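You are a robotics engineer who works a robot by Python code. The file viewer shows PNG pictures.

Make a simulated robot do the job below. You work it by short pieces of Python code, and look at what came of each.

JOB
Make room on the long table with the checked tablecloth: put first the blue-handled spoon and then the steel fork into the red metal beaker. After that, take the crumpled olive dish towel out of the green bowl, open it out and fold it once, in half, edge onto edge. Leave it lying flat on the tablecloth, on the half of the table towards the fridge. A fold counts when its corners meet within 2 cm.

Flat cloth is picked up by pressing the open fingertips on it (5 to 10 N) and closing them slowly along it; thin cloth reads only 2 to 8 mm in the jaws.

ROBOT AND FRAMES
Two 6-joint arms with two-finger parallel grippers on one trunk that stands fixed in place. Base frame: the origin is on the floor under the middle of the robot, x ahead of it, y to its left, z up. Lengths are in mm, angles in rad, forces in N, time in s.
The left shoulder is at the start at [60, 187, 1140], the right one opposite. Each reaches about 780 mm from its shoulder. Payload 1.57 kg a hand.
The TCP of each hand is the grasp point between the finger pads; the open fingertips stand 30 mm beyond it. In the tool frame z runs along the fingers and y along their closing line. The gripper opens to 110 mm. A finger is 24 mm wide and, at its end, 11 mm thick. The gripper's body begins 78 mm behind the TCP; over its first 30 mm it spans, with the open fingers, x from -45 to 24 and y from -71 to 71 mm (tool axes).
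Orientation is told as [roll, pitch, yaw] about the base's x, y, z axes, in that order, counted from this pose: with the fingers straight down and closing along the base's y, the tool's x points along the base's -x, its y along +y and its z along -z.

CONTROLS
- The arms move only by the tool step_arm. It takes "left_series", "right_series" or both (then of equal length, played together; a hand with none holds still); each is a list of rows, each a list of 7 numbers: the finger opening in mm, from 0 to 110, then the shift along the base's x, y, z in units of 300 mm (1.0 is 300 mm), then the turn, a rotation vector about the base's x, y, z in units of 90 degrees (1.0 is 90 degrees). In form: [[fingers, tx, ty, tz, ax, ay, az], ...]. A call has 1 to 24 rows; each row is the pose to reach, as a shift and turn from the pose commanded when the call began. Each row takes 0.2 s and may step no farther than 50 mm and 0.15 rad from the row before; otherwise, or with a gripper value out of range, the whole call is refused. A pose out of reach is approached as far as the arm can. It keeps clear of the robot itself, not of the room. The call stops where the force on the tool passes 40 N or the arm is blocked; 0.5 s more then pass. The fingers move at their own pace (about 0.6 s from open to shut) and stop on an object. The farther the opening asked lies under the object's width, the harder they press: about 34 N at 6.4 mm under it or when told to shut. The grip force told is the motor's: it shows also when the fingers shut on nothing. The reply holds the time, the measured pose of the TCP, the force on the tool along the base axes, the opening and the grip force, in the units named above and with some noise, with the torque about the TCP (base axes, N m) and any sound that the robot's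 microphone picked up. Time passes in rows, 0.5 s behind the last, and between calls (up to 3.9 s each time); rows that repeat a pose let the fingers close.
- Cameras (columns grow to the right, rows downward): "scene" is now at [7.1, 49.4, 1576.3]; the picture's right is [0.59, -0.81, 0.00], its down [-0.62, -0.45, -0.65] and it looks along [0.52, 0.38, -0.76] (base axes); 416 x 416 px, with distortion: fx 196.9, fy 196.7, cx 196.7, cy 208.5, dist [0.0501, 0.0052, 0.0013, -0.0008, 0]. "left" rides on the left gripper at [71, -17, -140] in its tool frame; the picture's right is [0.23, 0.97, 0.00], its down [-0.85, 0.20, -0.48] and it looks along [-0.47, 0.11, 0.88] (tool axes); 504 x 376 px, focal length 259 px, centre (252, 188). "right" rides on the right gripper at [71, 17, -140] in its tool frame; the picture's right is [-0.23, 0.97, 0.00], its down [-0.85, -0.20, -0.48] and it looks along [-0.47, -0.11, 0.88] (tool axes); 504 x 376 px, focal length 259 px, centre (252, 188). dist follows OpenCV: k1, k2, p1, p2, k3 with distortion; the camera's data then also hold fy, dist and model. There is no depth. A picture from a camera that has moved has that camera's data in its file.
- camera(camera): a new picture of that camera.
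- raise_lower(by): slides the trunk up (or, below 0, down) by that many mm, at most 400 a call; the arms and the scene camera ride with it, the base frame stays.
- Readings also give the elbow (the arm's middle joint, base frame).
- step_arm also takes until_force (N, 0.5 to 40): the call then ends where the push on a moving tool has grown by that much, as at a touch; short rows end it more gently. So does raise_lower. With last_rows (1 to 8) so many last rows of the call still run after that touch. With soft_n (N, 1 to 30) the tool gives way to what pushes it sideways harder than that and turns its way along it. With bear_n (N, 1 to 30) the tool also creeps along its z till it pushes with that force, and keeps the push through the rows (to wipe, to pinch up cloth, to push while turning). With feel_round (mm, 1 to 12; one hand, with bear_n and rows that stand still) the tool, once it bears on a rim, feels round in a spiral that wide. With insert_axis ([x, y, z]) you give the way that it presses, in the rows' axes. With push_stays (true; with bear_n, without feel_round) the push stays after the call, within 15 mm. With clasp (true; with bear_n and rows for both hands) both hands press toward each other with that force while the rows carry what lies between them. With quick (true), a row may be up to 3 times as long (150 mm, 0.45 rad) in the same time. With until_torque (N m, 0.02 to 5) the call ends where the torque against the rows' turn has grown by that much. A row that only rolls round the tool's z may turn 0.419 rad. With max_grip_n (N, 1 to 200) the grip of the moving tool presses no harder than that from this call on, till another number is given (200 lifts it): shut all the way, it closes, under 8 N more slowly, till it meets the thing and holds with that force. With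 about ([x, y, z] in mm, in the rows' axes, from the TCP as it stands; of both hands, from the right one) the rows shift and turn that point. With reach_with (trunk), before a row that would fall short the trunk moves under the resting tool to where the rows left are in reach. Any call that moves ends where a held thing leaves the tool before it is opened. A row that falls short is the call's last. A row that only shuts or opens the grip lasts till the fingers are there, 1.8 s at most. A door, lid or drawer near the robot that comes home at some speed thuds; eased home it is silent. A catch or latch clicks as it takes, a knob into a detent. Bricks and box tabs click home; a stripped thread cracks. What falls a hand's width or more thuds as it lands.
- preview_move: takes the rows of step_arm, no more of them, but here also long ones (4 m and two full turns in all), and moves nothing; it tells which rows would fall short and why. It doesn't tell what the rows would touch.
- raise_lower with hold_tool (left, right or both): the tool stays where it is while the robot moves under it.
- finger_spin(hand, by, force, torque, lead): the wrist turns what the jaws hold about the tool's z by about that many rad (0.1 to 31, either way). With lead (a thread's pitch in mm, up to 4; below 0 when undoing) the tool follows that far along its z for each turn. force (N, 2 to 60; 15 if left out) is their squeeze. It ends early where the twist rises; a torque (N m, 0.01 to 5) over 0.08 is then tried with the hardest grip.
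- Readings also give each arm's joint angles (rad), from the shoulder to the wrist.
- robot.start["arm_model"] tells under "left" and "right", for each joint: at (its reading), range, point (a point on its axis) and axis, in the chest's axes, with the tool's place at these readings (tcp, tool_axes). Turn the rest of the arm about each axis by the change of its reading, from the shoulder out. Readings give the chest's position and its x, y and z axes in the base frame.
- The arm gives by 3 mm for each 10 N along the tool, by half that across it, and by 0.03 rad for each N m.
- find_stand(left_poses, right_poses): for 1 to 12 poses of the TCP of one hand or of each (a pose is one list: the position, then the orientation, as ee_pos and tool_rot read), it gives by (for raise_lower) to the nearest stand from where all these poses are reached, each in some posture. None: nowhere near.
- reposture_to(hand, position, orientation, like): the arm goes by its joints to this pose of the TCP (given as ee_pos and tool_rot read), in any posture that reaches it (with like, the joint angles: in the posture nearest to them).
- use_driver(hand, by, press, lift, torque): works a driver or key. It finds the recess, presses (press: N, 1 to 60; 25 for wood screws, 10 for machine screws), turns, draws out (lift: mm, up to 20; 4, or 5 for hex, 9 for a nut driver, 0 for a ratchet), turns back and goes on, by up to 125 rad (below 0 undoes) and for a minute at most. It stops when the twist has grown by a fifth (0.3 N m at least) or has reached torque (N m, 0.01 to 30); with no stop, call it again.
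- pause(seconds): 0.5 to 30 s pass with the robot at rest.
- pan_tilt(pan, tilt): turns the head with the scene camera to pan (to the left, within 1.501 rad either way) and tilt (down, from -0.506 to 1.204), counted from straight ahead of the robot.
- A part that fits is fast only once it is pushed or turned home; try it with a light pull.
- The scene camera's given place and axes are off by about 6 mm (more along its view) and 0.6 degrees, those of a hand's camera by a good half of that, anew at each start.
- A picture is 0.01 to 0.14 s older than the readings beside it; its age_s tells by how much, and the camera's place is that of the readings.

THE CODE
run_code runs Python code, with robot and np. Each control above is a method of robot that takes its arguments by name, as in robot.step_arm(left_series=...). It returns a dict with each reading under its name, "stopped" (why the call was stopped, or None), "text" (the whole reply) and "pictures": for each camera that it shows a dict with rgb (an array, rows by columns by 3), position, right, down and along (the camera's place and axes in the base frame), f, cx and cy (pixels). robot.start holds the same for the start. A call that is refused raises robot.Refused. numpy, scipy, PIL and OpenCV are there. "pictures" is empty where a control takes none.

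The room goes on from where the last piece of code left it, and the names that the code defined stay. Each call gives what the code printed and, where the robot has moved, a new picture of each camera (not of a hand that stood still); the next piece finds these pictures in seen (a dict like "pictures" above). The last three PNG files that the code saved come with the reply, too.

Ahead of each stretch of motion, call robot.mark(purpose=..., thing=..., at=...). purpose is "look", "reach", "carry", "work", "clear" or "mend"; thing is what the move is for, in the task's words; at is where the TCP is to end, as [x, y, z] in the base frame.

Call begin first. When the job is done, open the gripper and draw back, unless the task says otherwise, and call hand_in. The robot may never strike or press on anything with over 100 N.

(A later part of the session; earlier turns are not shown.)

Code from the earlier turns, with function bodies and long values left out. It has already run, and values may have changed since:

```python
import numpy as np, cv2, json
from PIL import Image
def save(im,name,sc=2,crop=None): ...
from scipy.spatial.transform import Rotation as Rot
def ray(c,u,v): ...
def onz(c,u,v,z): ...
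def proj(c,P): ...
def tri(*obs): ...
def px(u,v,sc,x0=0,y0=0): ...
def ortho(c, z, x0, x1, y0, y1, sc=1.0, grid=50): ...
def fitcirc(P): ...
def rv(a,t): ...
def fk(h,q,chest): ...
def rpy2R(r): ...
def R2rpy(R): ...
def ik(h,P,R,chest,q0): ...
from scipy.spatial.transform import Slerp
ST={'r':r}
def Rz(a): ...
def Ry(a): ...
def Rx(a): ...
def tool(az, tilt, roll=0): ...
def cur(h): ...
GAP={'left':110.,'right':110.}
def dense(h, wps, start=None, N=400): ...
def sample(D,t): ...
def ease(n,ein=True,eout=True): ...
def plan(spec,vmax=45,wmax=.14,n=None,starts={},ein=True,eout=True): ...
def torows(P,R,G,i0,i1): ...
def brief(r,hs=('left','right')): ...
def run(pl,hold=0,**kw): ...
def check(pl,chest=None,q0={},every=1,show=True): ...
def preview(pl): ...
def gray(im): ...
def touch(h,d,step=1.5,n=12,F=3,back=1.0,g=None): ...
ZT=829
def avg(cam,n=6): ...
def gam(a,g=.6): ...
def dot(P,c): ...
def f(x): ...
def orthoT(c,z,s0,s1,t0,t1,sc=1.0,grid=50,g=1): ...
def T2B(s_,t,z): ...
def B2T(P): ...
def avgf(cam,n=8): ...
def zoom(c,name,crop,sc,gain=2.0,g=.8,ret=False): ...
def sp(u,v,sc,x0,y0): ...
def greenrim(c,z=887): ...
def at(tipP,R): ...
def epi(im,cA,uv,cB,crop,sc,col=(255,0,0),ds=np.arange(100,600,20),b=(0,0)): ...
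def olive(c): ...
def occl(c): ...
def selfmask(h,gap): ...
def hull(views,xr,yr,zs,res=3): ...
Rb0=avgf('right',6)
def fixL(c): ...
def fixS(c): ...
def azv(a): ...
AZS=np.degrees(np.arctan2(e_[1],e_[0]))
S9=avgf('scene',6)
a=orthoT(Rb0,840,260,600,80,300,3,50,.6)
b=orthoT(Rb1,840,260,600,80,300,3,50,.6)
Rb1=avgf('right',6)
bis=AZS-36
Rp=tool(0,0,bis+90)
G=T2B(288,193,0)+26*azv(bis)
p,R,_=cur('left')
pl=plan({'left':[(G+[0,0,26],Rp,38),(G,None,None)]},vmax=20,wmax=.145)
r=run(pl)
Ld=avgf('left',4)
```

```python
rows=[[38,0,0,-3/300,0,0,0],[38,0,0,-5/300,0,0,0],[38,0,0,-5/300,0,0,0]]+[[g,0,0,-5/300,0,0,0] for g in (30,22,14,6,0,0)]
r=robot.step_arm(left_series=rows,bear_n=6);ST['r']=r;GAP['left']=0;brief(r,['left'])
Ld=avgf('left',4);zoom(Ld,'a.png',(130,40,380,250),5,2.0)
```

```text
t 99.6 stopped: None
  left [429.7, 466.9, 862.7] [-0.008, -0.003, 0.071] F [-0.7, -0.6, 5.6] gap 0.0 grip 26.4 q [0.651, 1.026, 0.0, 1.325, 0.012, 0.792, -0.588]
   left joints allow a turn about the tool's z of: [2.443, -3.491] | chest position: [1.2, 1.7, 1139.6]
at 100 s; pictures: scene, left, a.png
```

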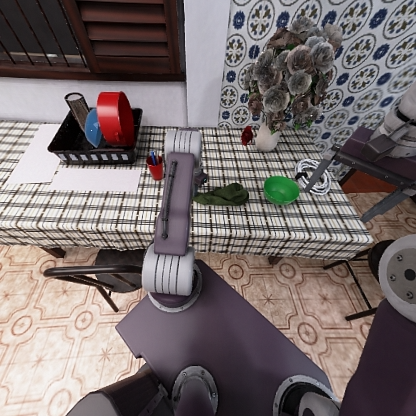

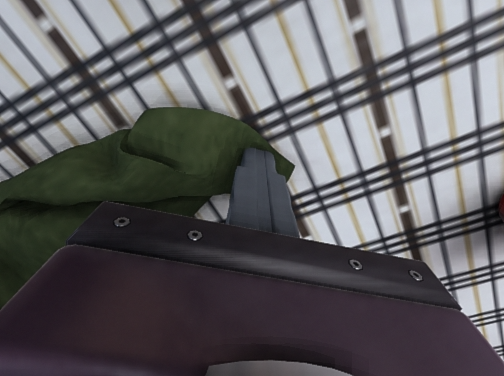

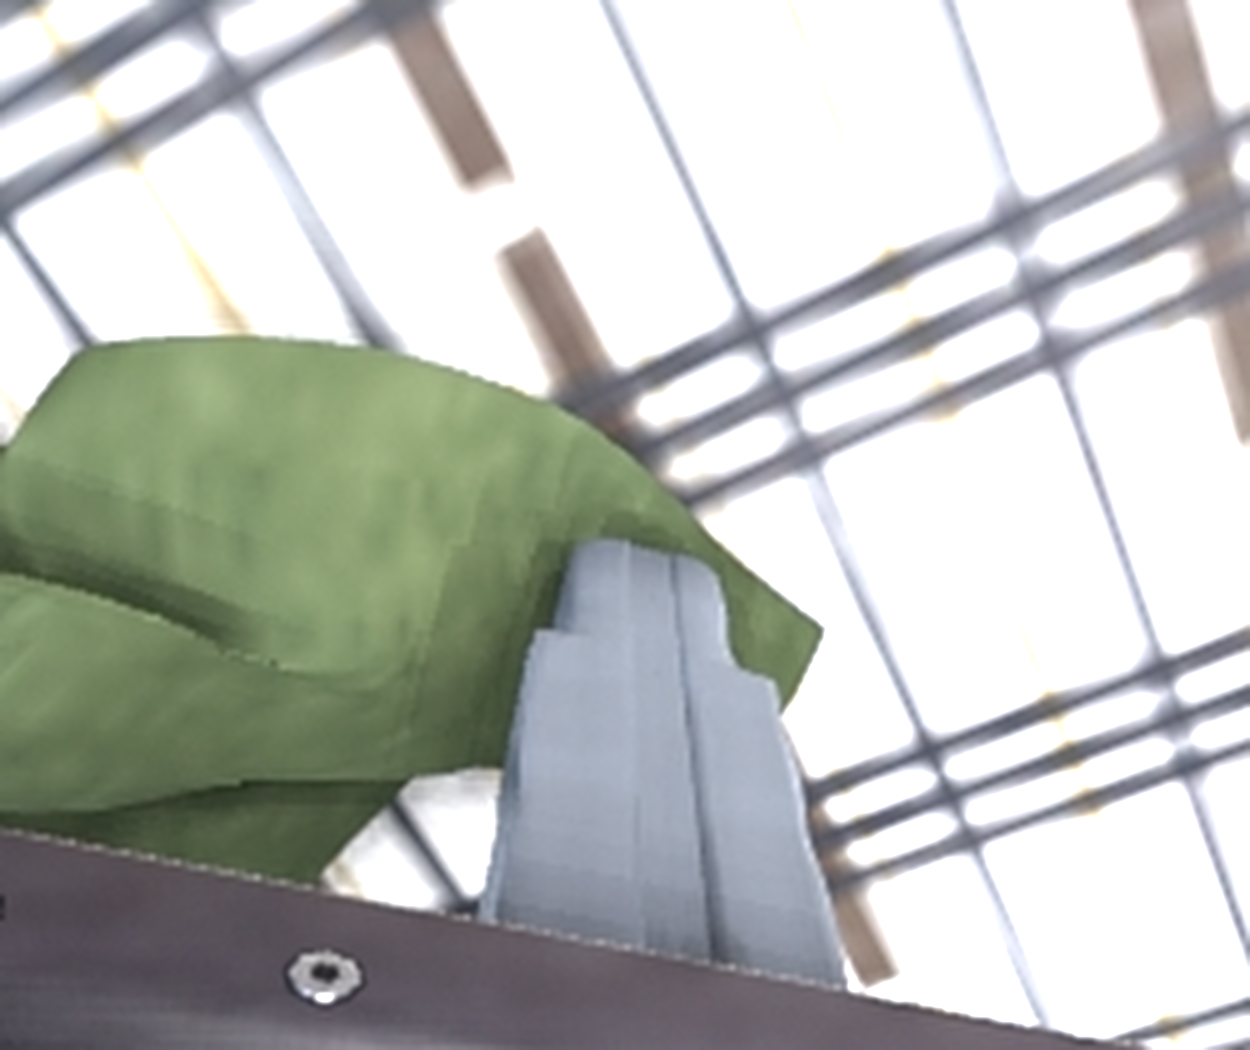

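```python
Image.fromarray(orthoT(fixL(Ld),833,250,400,110,260,5,10,.6)).save('c.png')
bis=AZS-38
Rp=tool(0,0,bis);G=T2B(288,193,0)+34*azv(bis);G[2]=ZT+30+28
robot.mark(purpose='mend',thing='corner of the olive dish towel',at=list(G-[0,0,28]))
p,R,_=cur('left')
pl=plan({'left':[(p+[0,0,22],Slerp([0,1],Rot.from_matrix([R,Rp]))(.08).as_matrix(),10),(G,Rp,58)]},vmax=20,wmax=.145);check(pl,every=20)
r=run(pl)
Ld=avgf('left',4);zoom(Ld,'a.png',(130,40,380,250),5,2.0)
Image.fromarray(orthoT(fixL(Ld),833,250,400,110,260,6,10,.6)).save('b.png');print(B2T(cur('left')[0]))
```

```text
left 0 [430. 467. 863.] [ 0.65  1.03  1.33  0.01  0.79 -0.59] err 0.0 elb [ 268.  346. 1259.] wr [ 429.  469. 1106.]
left 13 [429. 460. 887.] [ 0.64  0.96  1.37  0.    0.82 -2.17] err 0.0 elb [ 263.  338. 1278.] wr [ 429.  460. 1130.]
t 103.3 stopped: None
  left [431.3, 461.4, 883.3] [0.001, -0.005, -1.536] F [-0.2, -0.7, -0.2] gap 57.9 grip 0.1 q [0.639, 0.956, 0.0, 1.374, 0.007, 0.81, -2.18]
   left joints allow a turn about the tool's z of: [0.698, -5.061] | chest position: [1.8, 2.3, 1139.6]
[314.9562 174.4511 883.3   ]
at 103 s; pictures: scene, left, c.png, a.png, b.png
```

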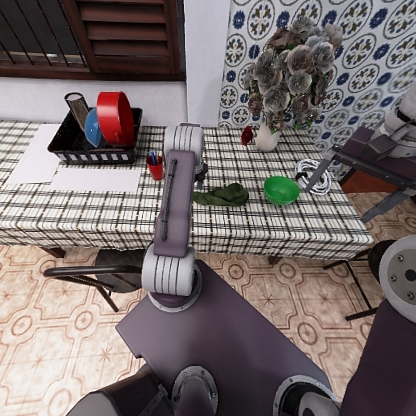

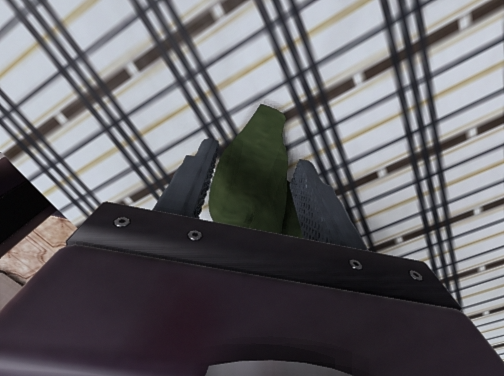

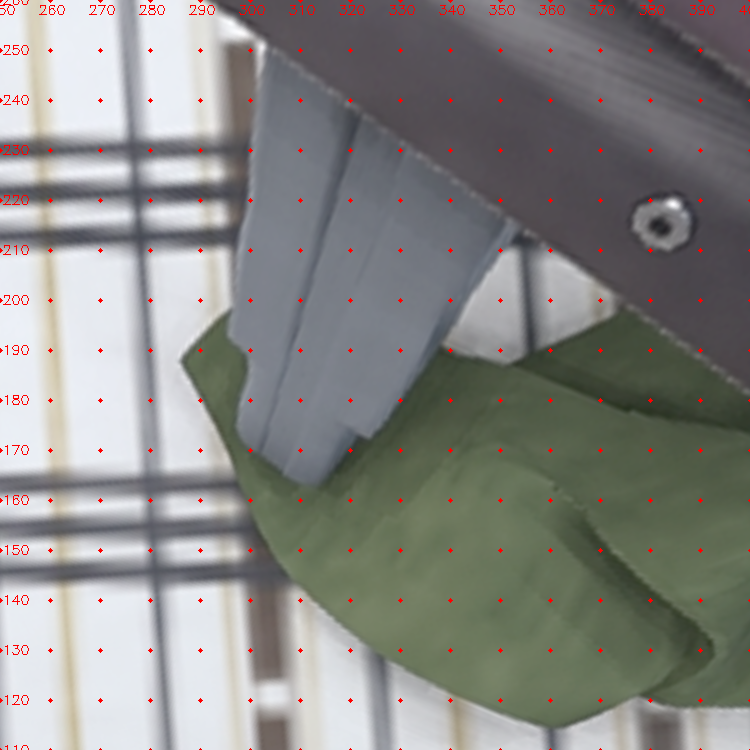

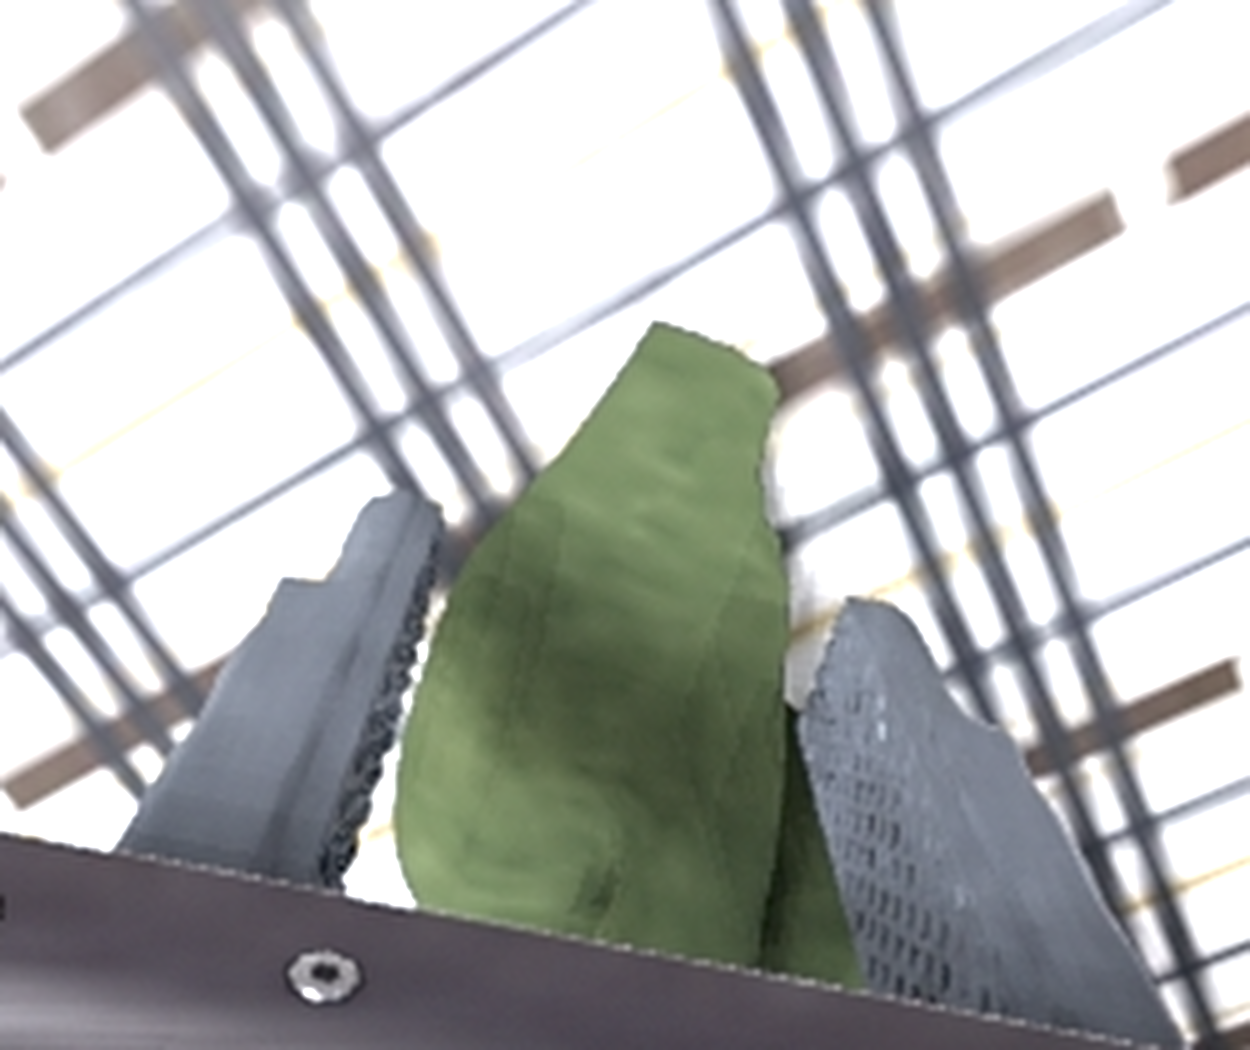

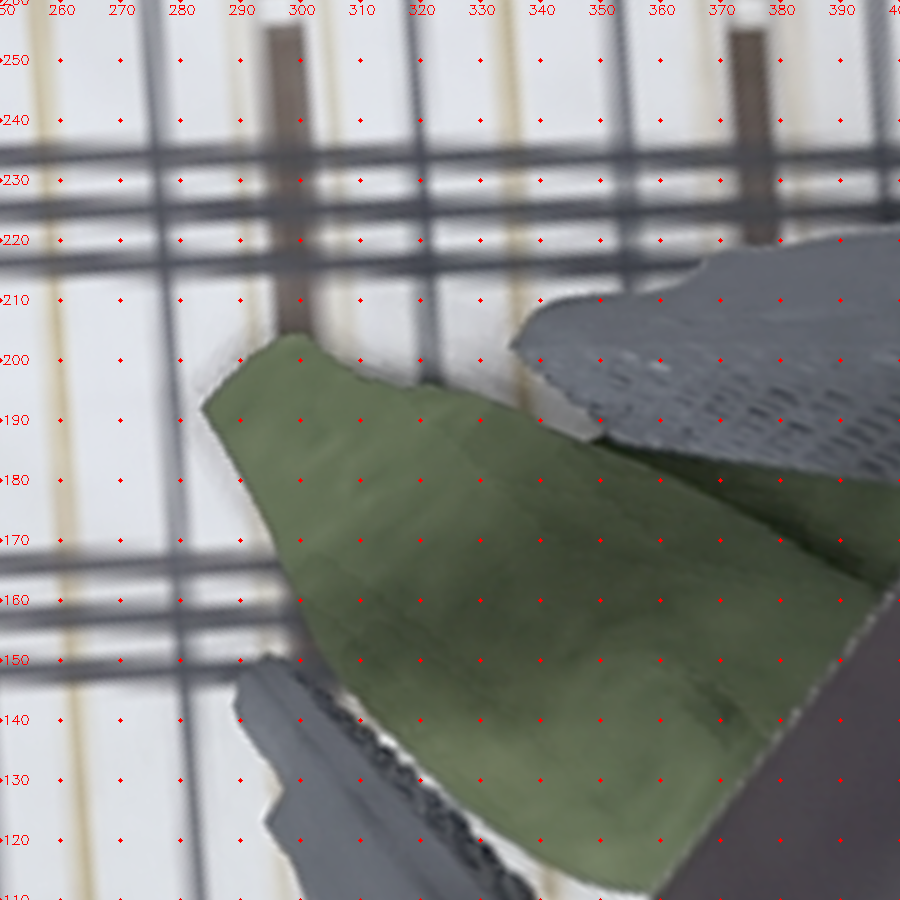

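```python
G=T2B(317,171,859.3)
r=run(plan({'left':[(G+[0,0,10],None,64),(G,None,None)]},vmax=10))
rows=[[g,0,0,0,0,0,0] for g in (58,52,46,40,34,28,22,16,10,4,0)]
r=robot.step_arm(left_series=rows);ST['r']=r;GAP['left']=0;brief(r,['left'])
Ld=avgf('left',4);zoom(Ld,'a.png',(130,40,380,250),5,2.0)
Rb1=avgf('right',4);Image.fromarray(orthoT(Rb1,835,270,430,100,250,5,10,.6)).save('c.png')
```

```text
t 104.6 stopped: None
  left [428.4, 457.5, 862.5] [0.01, -0.005, -1.537] F [0.1, -0.3, 5.6] gap 64.1 grip 0.0 q [0.634, 0.998, 0.0, 1.391, 0.01, 0.747, -2.18]
   left joints allow a turn about the tool's z of: [0.698, -5.061] | chest position: [1.3, -0.1, 1137.4]
t 109.2 stopped: None
  left [430.0, 458.2, 860.4] [0.012, -0.005, -1.535] F [2.2, -0.1, 4.6] gap 14.1 grip 25.9 q [0.635, 0.998, 0.0, 1.391, 0.012, 0.744, -2.18]
   left joints allow a turn about the tool's z of: [0.698, -5.061] | chest position: [2.1, 0.2, 1139.4]
at 109 s; pictures: scene, left, a.png, c.png
```

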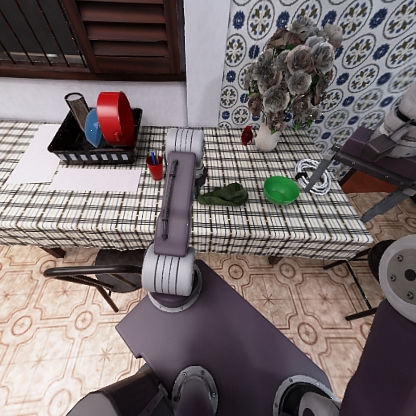

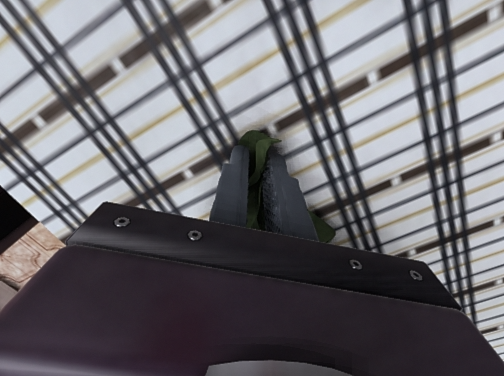

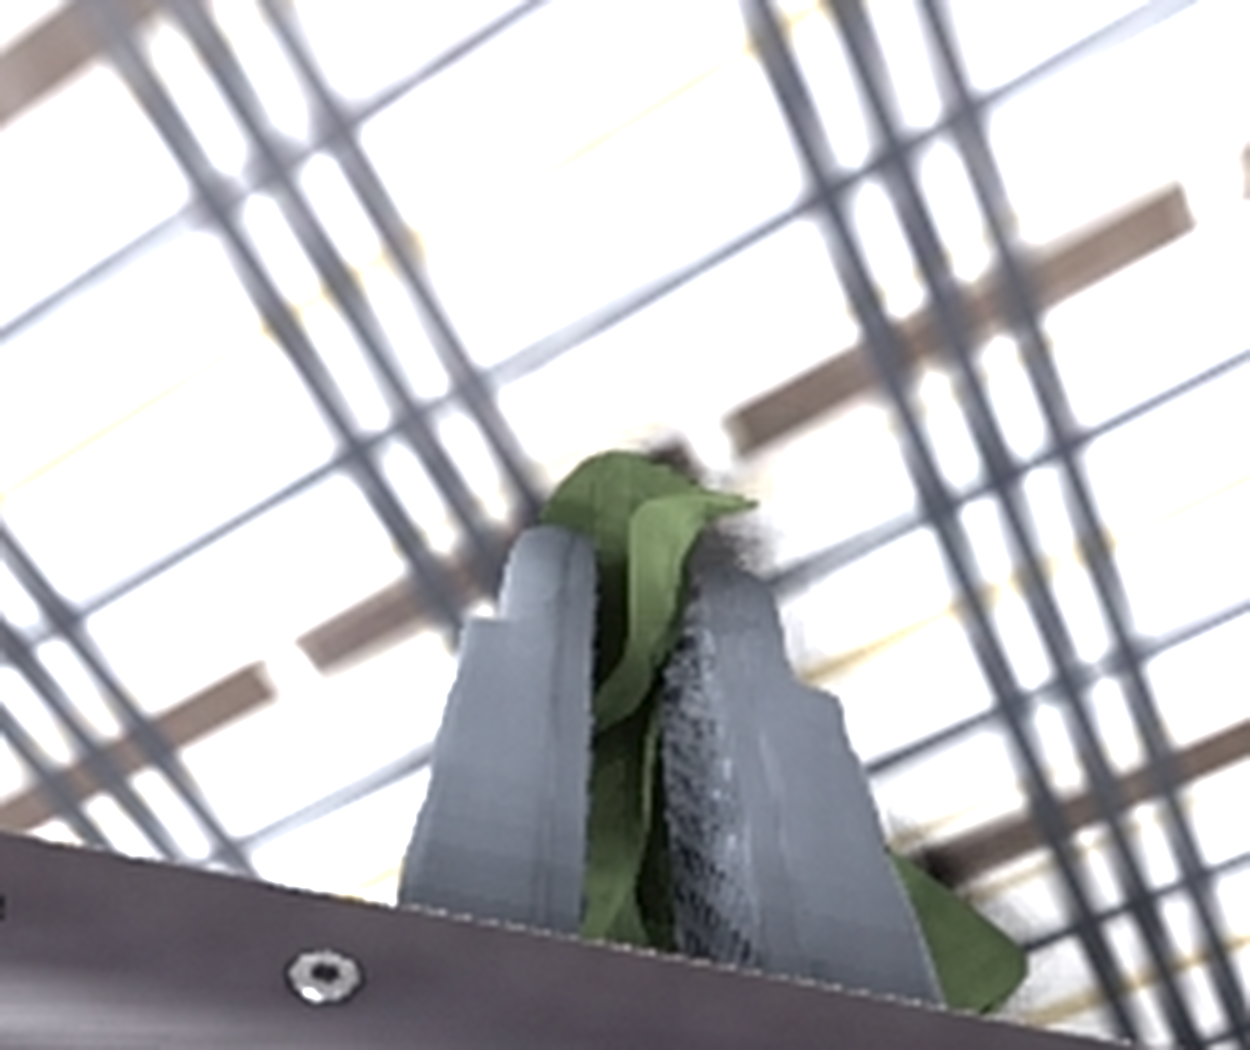

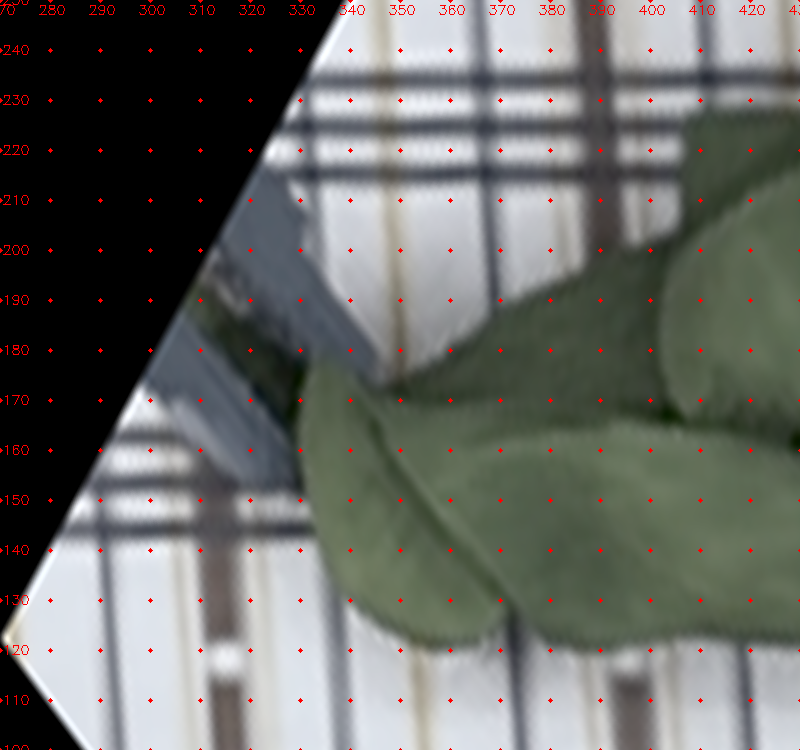

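```python
p,R,_=cur('left')
Rh=tool(8,62,-115);Ah=T2B(440,115,1345)
Rm=Slerp([0,1],Rot.from_matrix([R,Rh]))
pl=plan({'left':[(p+[12,-14,70],Rm(.05).as_matrix(),None),(at(T2B(410,140,1120),Rm(.45).as_matrix()),Rm(.45).as_matrix(),None),(at(Ah,Rh),Rh,None)]},vmax=36)
check(pl,every=2);preview(pl)
```

```text
left 0 [430. 458. 860.] [ 0.64  1.01  1.37  0.02  0.75 -2.19] err 0.0 elb [ 269.  342. 1263.] wr [ 427.  459. 1103.]
left 2 [437. 452. 896.] [ 0.63  0.92  1.41  0.03  0.78 -2.19] err 0.0 elb [ 261.  331. 1287.] wr [ 428.  451. 1138.]
left 4 [444. 435. 961.] [ 0.6   0.71  1.54  0.06  0.78 -2.21] err 0.0 elb [ 236.  306. 1334.] wr [ 415.  428. 1202.]
left 6 [ 449.  409. 1025.] [ 0.56  0.49  1.69  0.12  0.73 -2.25] err 0.0 elb [ 199.  274. 1376.] wr [ 390.  395. 1261.]
left 8 [ 451.  382. 1089.] [ 0.52  0.29  1.78  0.16  0.71 -2.26] err 0.0 elb [ 158.  242. 1405.] wr [ 364.  361. 1315.]
left 10 [ 452.  361. 1154.] [ 0.5   0.11  1.81  0.2   0.73 -2.29] err 0.0 elb [ 118.  217. 1420.] wr [ 335.  334. 1366.]
left 12 [ 451.  346. 1221.] [ 0.5  -0.06  1.85  0.3   0.7  -2.4 ] err 0.0 elb [  75.  194. 1427.] wr [ 296.  315. 1406.]
left 14 [ 447.  333. 1289.] [ 0.52 -0.2   1.84  0.44  0.68 -2.54] err 0.0 elb [  41.  175. 1427.] wr [ 260.  301. 1441.]
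left 16 [ 441.  325. 1347.] [ 0.56 -0.28  1.81  0.58  0.69 -2.69] err 0.0 elb [  22.  161. 1424.] wr [ 233.  294. 1468.]
left 17 [ 440.  324. 1359.] [ 0.57 -0.29  1.8   0.62  0.69 -2.72] err 0.0 elb [  19.  159. 1423.] wr [ 228.  294. 1473.]
every row is in reach
at 109 s; pictures: scene
```

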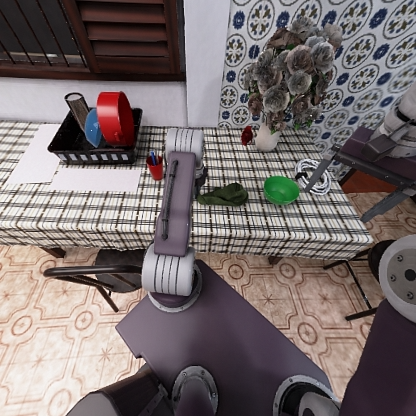

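```python
brief(ST['r'])
p,R,_=cur('left')
Rh=tool(10,52,-115);Ah=T2B(455,140,1335)
Rm=Slerp([0,1],Rot.from_matrix([R,Rh]))
pl=plan({'left':[(p+[12,-14,70],Rm(.05).as_matrix(),None),(at(T2B(420,150,1110),Rm(.45).as_matrix()),Rm(.45).as_matrix(),None),(at(Ah,Rh),Rh,None)]},vmax=36)
check(pl,every=4);preview(pl)
```

```text
t 109.2 stopped: None
  left [430.0, 458.2, 860.4] [0.012, -0.005, -1.535] F [2.2, -0.1, 4.6] gap 14.1 grip 25.9 q [0.635, 0.998, 0.0, 1.391, 0.012, 0.744, -2.18]
  right [406.3, 5.1, 1245.6] [-0.002, 0.003, 0.0] F [0.2, -0.3, 0.4] gap 110.1 grip 0.0 q [-0.506, 0.522, 0.0, 0.688, 0.0, 1.932, 0.506]
   left joints allow a turn about the tool's z of: [0.698, -5.061] | chest position: [2.1, 0.2, 1139.4]
left 0 [430. 458. 860.] [ 0.64  1.01  1.37  0.02  0.75 -2.19] err 0.0 elb [ 269.  342. 1263.] wr [ 427.  459. 1103.]
left 4 [447. 435. 960.] [ 0.59  0.73  1.5   0.05  0.81 -2.19] err 0.0 elb [ 240.  307. 1330.] wr [ 422.  429. 1202.]
left 8 [ 465.  379. 1085.] [ 0.49  0.36  1.67  0.1   0.8  -2.18] err 0.0 elb [ 177.  247. 1396.] wr [ 390.  360. 1315.]
left 12 [ 470.  346. 1215.] [ 0.44  0.07  1.67  0.16  0.83 -2.23] err 0.0 elb [ 108.  208. 1423.] wr [ 337.  315. 1416.]
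left 16 [ 472.  329. 1341.] [ 0.45 -0.09  1.52  0.27  0.87 -2.36] err 0.0 elb [  68.  189. 1428.] wr [ 287.  295. 1496.]
left 17 [ 472.  328. 1353.] [ 0.45 -0.1   1.5   0.29  0.87 -2.37] err 0.0 elb [  66.  188. 1428.] wr [ 283.  295. 1503.]
every row is in reach
at 109 s; pictures: scene
```

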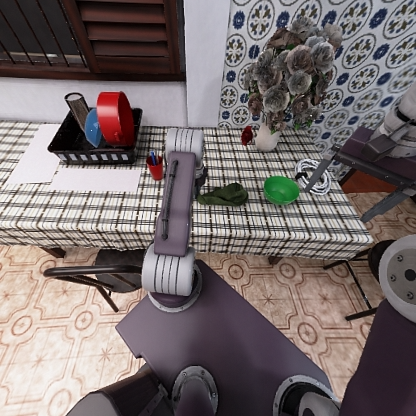

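```python
robot.mark(purpose='work',thing='olive dish towel',at=list(at(Ah,Rh)))
r=run(pl)
```

```text
t 113.1 stopped: None
  left [469.6, 326.2, 1353.1] [0.853, 0.342, -1.67] F [0.2, 0.5, -0.5] gap 13.7 grip 24.8 q [0.435, -0.105, 0.0, 1.497, 0.255, 0.878, -2.335]
   left joints allow a turn about the tool's z of: [0.698, -5.236] | chest position: [0.8, 0.7, 1140.3]
at 113 s; pictures: scene, left
```

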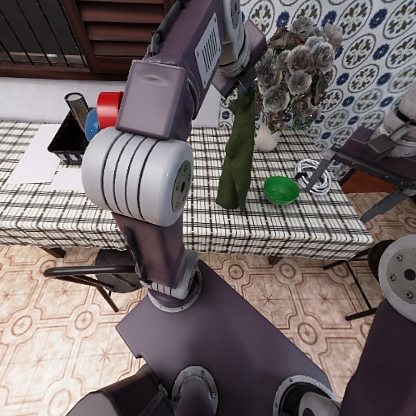

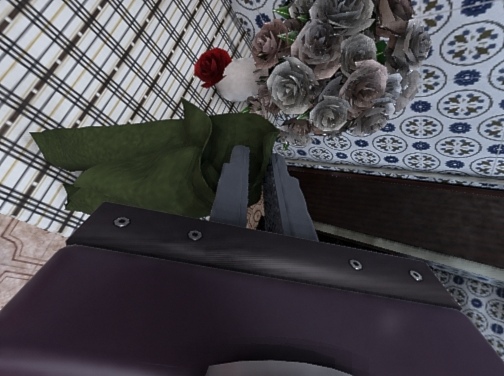

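```python
S9=avgf('scene',8);zoom(S9,'a.png',(190,60,330,240),6,1.7)
Rb1=avgf('right',6);zoom(Rb1,'b.png',(304,0,504,260),4,1.8)
Ld=avgf('left',6);zoom(Ld,'c.png',(0,0,400,260),3,2.0)
```

```text
at 117 s; pictures: a.png, b.png, c.png
```

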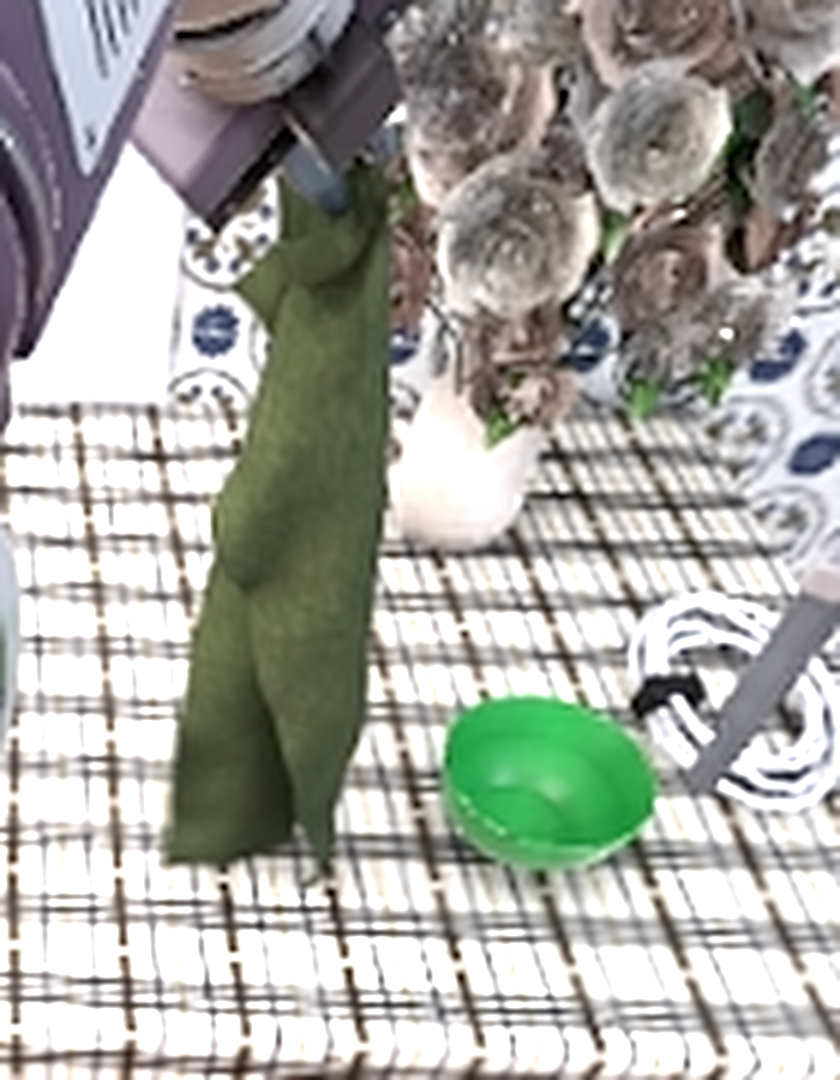

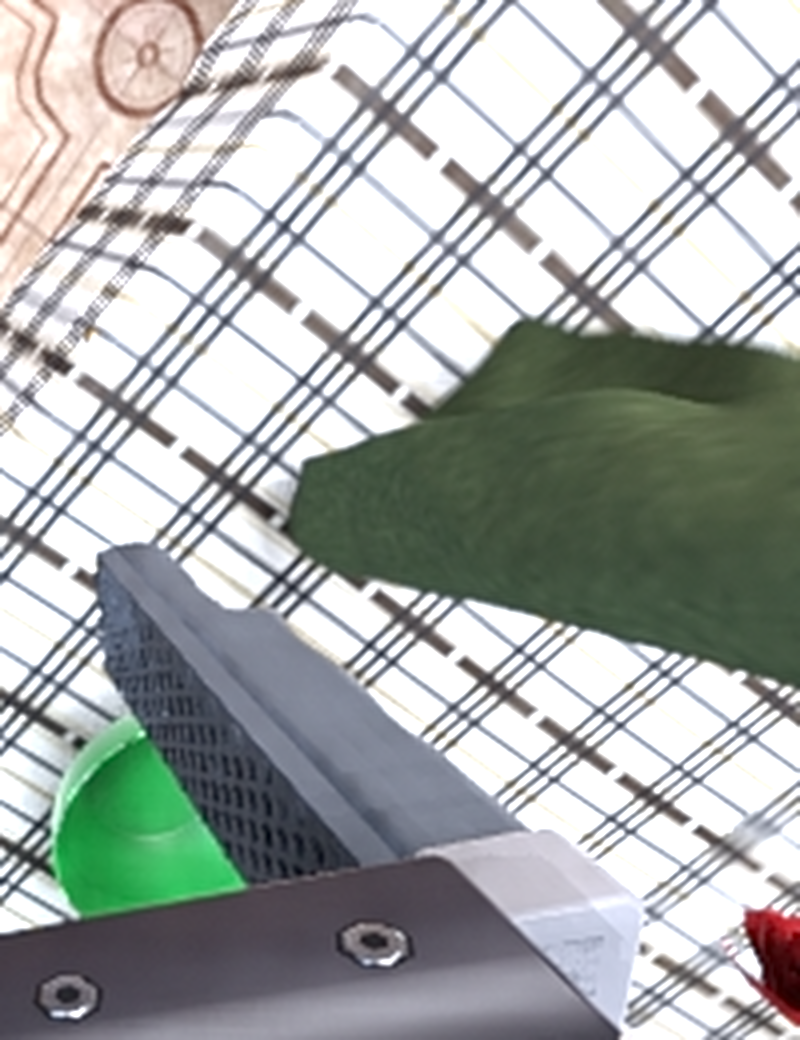

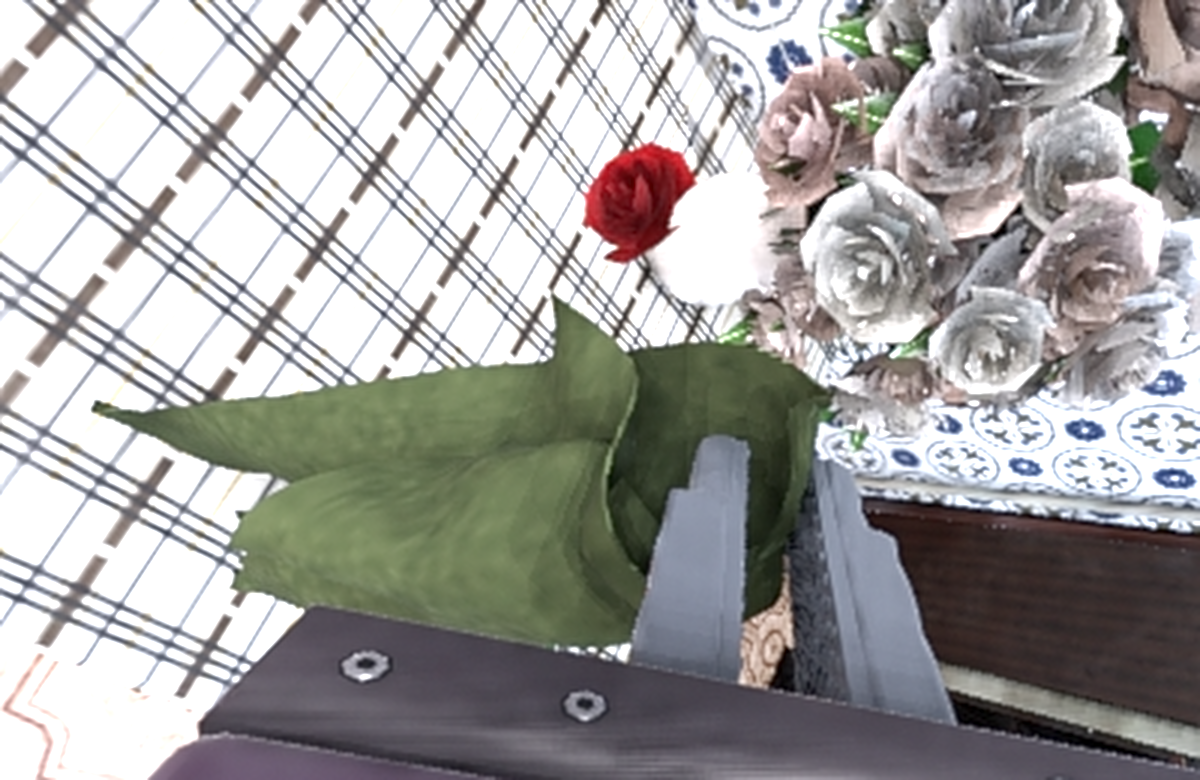

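```python
SS,LL=fixS(S9),fixL(Ld)
print('bottom left',tri((SS,*px(165,860,6,190,60)),(Rb1,*px(520,322,4,304,0)),(LL,*px(95,407,3))))
print('bottom right a',tri((SS,*px(308,884,6,190,60)),(Rb1,*px(305,462,4,304,0))))
print('bottom right b',tri((SS,*px(328,870,6,190,60)),(Rb1,*px(285,535,4,304,0))))
print('top corner',tri((SS,*px(235,287,6,190,60)),(LL,*px(555,297,3))))
print('tips',cur('left')[0]+30*cur('left')[1][:,2])
zoom(S9,'a.png',(205,130,270,220),12,2.2)
zoom(Ld,'b.png',(20,85,290,225),5,2.4)
zoom(Rb1,'c.png',(365,65,504,180),8,2.4)
```

```text
bottom left (array([463.2, 349.3, 845.5]), [3.8, 5.2, 2.8])
bottom right a (array([517.3, 255.9, 839.4]), [3.6, 3.6])
bottom right b (array([574.6, 265.6, 790.4]), [4.1, 4.1])
top corner (array([ 496.9,  381.4, 1259.5]), [3.1, 3.1])
tips [ 492.74200703  330.54685219 1334.51096057]
at 117 s; pictures: a.png, b.png, c.png
```

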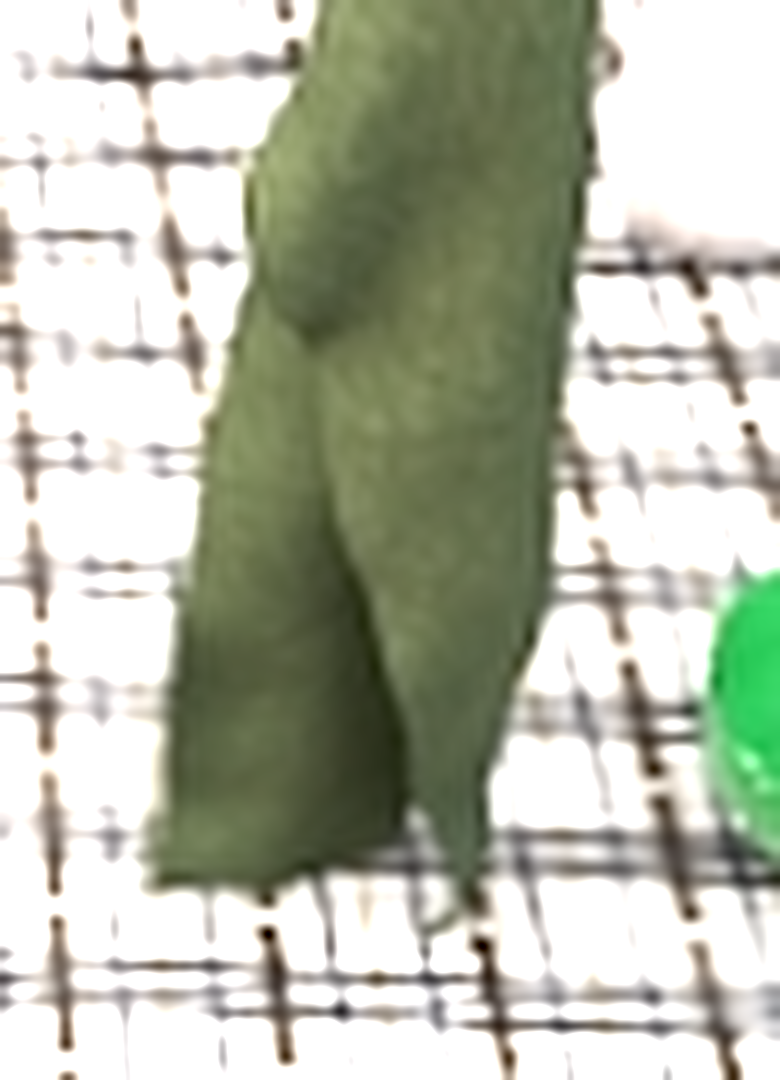

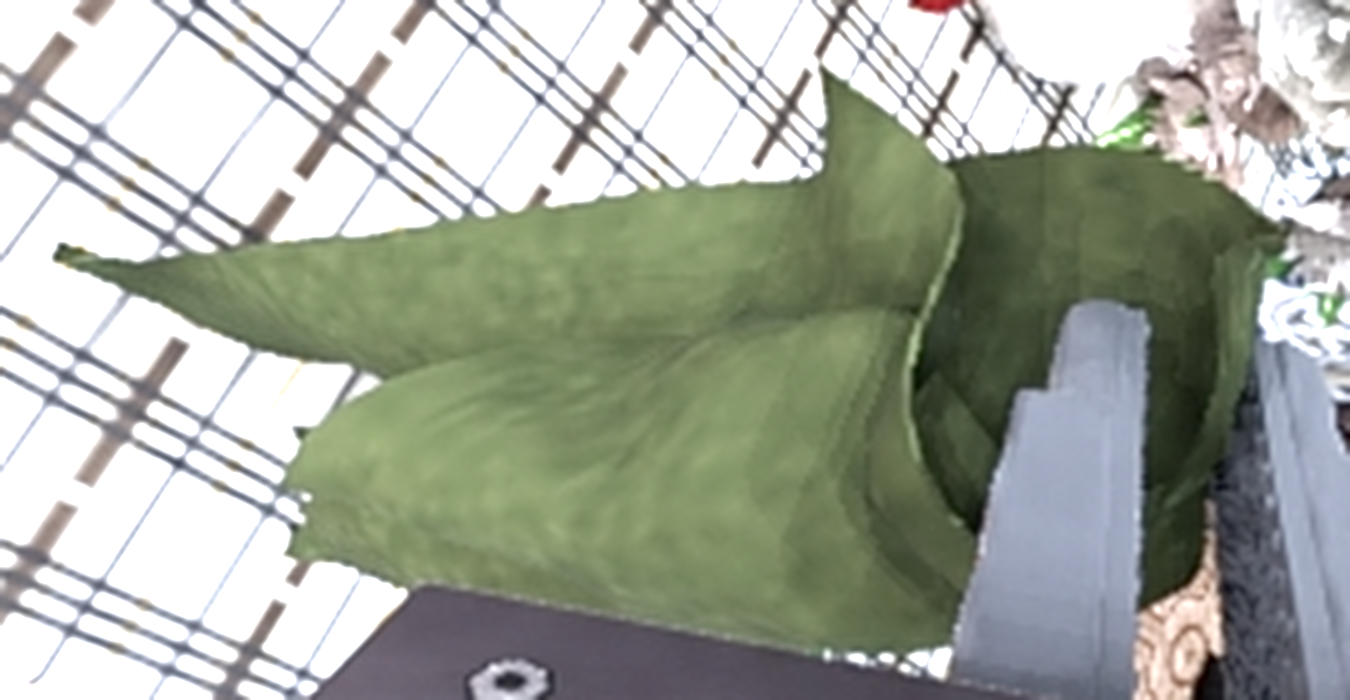

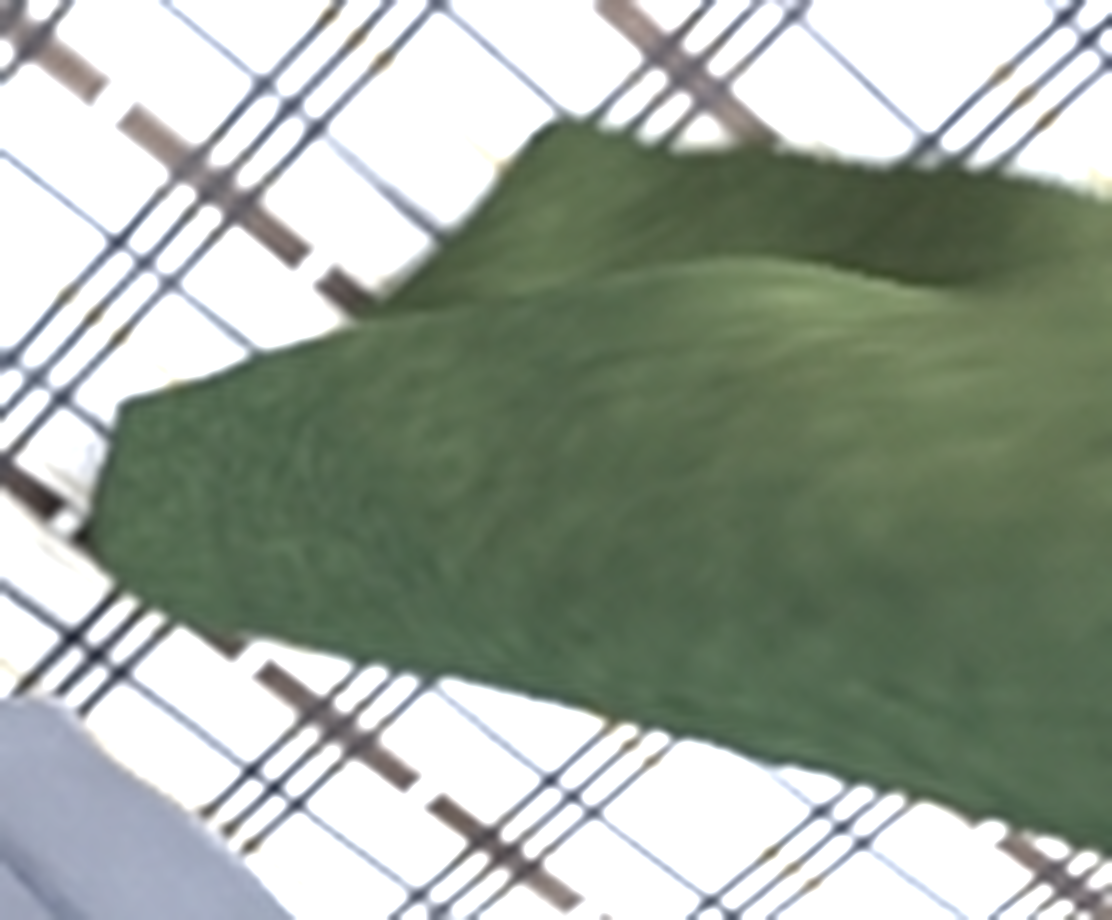

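```python
for nm,l in (('tipA',px(290,553,5,20,85)),('tipB',px(298,433,5,20,85)),('knob',px(285,485,5,20,85))):
    for nr,rr_ in (('r1',px(120,402,8,365,65)),('r2',px(90,540,8,365,65))):
        print(nm,nr,tri((LL,*l),(Rb1,*rr_)),(proj(SS,tri((LL,*l),(Rb1,*rr_))[0])[0]-[205,130]+.5)*12)
print('knob',tri((LL,*px(285,485,5,20,85)),(SS,*px(312,335,12,205,130))))
views=[(SS,olive(S9),np.zeros(2)),(Rb1,olive(Rb1)|selfmask('right',110),np.zeros(2)),(LL,olive(Ld)|selfmask('left',14),np.zeros(2))]
zs=[832,845,860,880,910,950,1000,1060,1120,1200]
H=hull(views,(400,620),(220,420),zs,1)
tiles=[]
for z,h_ in zip(zs,H):
    t=np.zeros(h_.shape+(3,),np.uint8);t[h_==2]=60;t[h_==3]=255;cv2.putText(t,str(z),(3,15),0,.5,(255,0,0),1)
    for x in range(450,620,50):
        for y in range(250,420,50): cv2.circle(t,(420-y,620-x),1,(0,200,255),-1)
    t[:,-1]=128;tiles.append(t)
Image.fromarray(np.vstack([np.hstack(tiles[:5]),np.hstack(tiles[5:])])).save('a.png')
zoom(S9,'b.png',(215,75,275,170),11,3.0)
```

```text
tipA r1 (array([492.1, 229.9, 891.9]), [5.4, 5.4]) [488.28119668 935.00429071]
tipA r2 (array([507.5, 224.8, 893. ]), [21.2, 21.2]) [526.32014435 915.30808062]
tipB r1 (array([521.3, 260.4, 818.4]), [0.5, 0.5]) [427.10444222 956.29784501]
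tipB r2 (array([540.1, 255.1, 816.6]), [18.7, 18.7]) [465.88424509 937.73823317]
knob r1 (array([506.6, 246.8, 851.2]), [4.3, 4.3]) [450.28163343 949.97034296]
knob r2 (array([523.4, 241.5, 851.9]), [21.4, 21.4]) [488.85465688 929.94264705]
knob (array([ 432.5,  310.6, 1149.3]), [1.7, 1.7])
at 117 s; pictures: a.png, b.png
```

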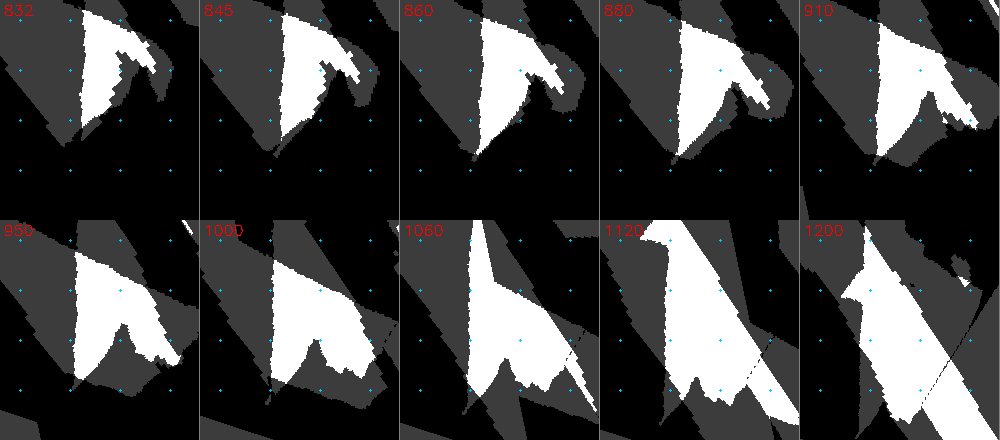

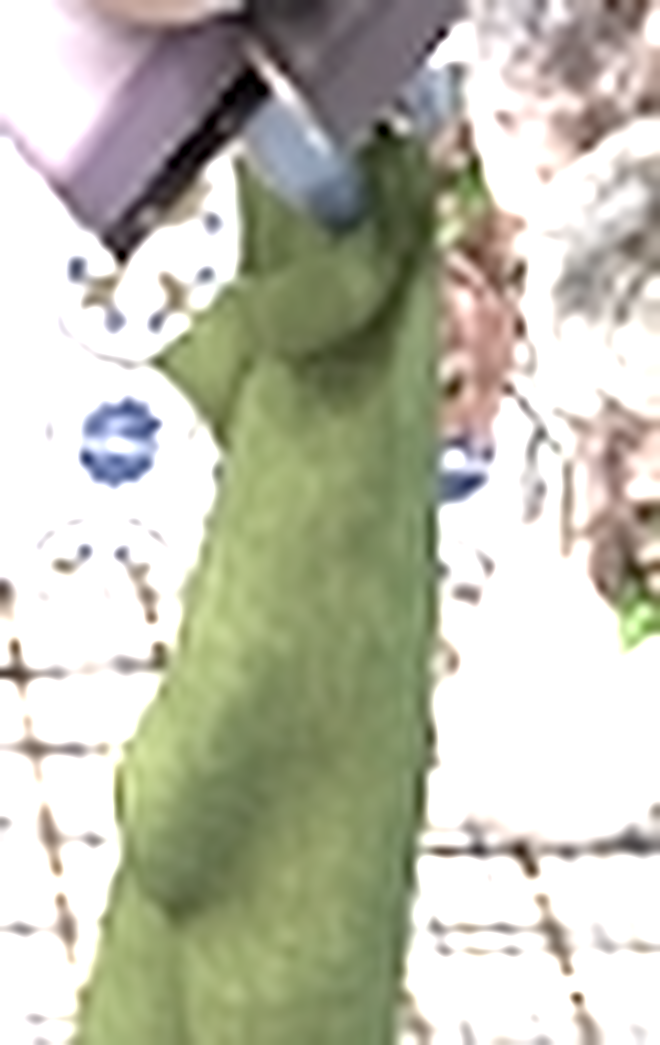

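```python
def iks(h,P,R,chest,tol=1.5):
    out=[];d=np.array(P)-R[:,2]*243-(np.array(chest)+[59,187 if h=='left' else -187,0]);j1=np.arctan2(d[1],d[0])*(1 if h=='left' else -1)
    for j5,j6 in ((0,-.6),(0,.8),(2,1),(-2,1),(1,-.6),(-1,-.6)):
        for j7 in (-2,0,2):
            q,e=ik(h,np.array(P,float),R,np.array(chest,float),[j1,.8,0,1.4,j5,j6,j7])
            if e<tol and not any(np.abs(q-o).max()<.05 for o in out): out.append(q)
    return out
def showiks(h,P,R,chest,tag=''):
    print(tag,[list(map(float,q[[0,1,3,4,5,6]].round(2))) for q in iks(h,P,R,chest)])
ch=np.array(ST['r']['chest position'])
E=np.array([561,294,985.])
for az in (20,44,65):
    for tilt in (70,85):
        Rr=tool(az,tilt,0)
        for back in (100,0): showiks('right',at(E-back*Rr[:,2],Rr),Rr,ch,f'az{az} tilt{tilt} back{back}')
for tl in (60,70,80):
    Rl=tool(10,tl,-115);showiks('left',at(T2B(455,190,1505),Rl),Rl,ch,f'left tilt{tl}')
```

```text
az20 tilt70 back100 [[-1.13, 0.85, 1.72, 1.05, -0.86, -0.53], [-1.13, 0.85, 1.72, -2.09, 0.86, 2.61]]
az20 tilt70 back0 [[-0.99, 1.13, 1.24, 1.08, -0.69, -0.72], [-0.99, 1.13, 1.24, -2.06, 0.69, 2.42]]
az20 tilt85 back100 [[-1.17, 1.09, 1.7, -2.27, 1.25, 2.88]]
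az20 tilt85 back0 [[-1.01, 1.28, 1.22, -2.33, 1.0, 2.69]]
az44 tilt70 back100 [[-0.76, 0.73, 2.01, -0.01, -0.82, 0.0]]
az44 tilt70 back0 [[-0.76, 1.03, 1.47, -0.01, -0.58, 0.0]]
az44 tilt85 back100 []
az44 tilt85 back0 []
az65 tilt70 back100 [[-0.44, 0.82, 1.78, -0.94, -0.84, 0.46], [-0.44, 0.82, 1.78, 2.2, 0.85, -2.68]]
az65 tilt70 back0 [[-0.57, 1.1, 1.29, -0.97, -0.66, 0.64], [-0.57, 1.1, 1.29, 2.17, 0.66, -2.5]]
az65 tilt85 back100 [[-0.4, 1.07, 1.77, 2.36, 1.26, -2.93]]
az65 tilt85 back0 [[-0.55, 1.26, 1.28, 2.42, 1.0, -2.76]]
left tilt60 []
left tilt70 [[0.54, 0.17, 0.74, 0.39, 1.07, -2.33]]
left tilt80 [[0.56, -0.02, 1.21, -2.51, -0.67, 0.54], [0.56, -0.02, 1.21, 0.64, 0.67, -2.6]]
at 117 s; pictures: none, as the robot has not moved
```

```python
Rh=tool(10,70,-115);Ah=T2B(452,175,1482)
pl=plan({'left':[(at(Ah,Rh),Rh,None)]},vmax=22)
check(pl,every=4);preview(pl)
robot.mark(purpose='work',thing='olive dish towel',at=list(at(Ah,Rh)))
r=run(pl)
```

```text
left 0 [ 470.  326. 1353.] [ 0.44 -0.1   1.51  0.26  0.87 -2.34] err 0.0 elb [  63.  188. 1429.] wr [ 282.  291. 1504.]
left 4 [ 479.  337. 1413.] [ 0.49 -0.07  1.34  0.34  0.89 -2.39] err 0.0 elb [  70.  192. 1428.] wr [ 273.  300. 1536.]
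left 8 [ 491.  351. 1485.] [ 0.54  0.01  1.09  0.43  0.92 -2.42] err 0.0 elb [  90.  205. 1426.] wr [ 268.  311. 1572.]
left 9 [ 492.  352. 1492.] [ 0.54  0.02  1.06  0.44  0.92 -2.42] err 0.0 elb [  92.  206. 1426.] wr [ 267.  312. 1575.]
every row is in reach
t 119.8 stopped: None
  left [493.2, 353.8, 1491.9] [1.188, 0.405, -1.556] F [-0.5, -0.2, -1.2] gap 13.7 grip 24.8 q [0.546, 0.019, 0.0, 1.044, 0.443, 0.93, -2.414]
   left joints allow a turn about the tool's z of: [0.524, -5.411] | chest position: [0.9, 0.8, 1140.3]
at 120 s; pictures: scene, left
```

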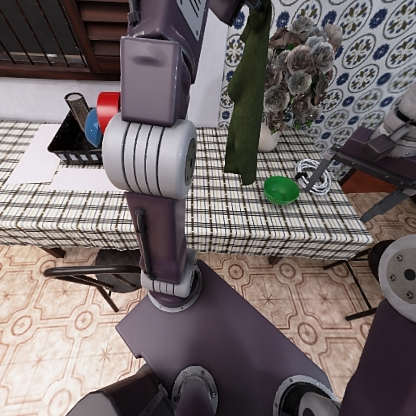

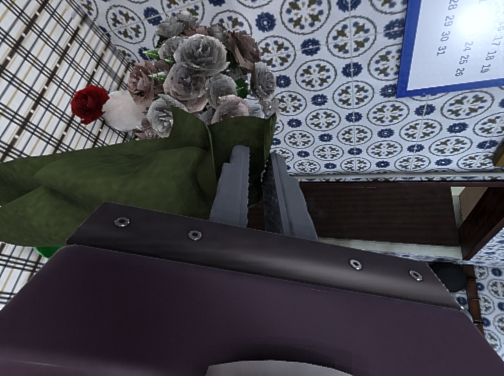

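```python
S9=avgf('scene',8);zoom(S9,'a.png',(190,30,330,220),6,1.8)
Rb1=avgf('right',6);zoom(Rb1,'b.png',(364,50,504,230),6,2.2)
Ld=avgf('left',6);zoom(Ld,'c.png',(0,40,330,260),4,2.2)
```

```text
at 123 s; pictures: a.png, b.png, c.png
```

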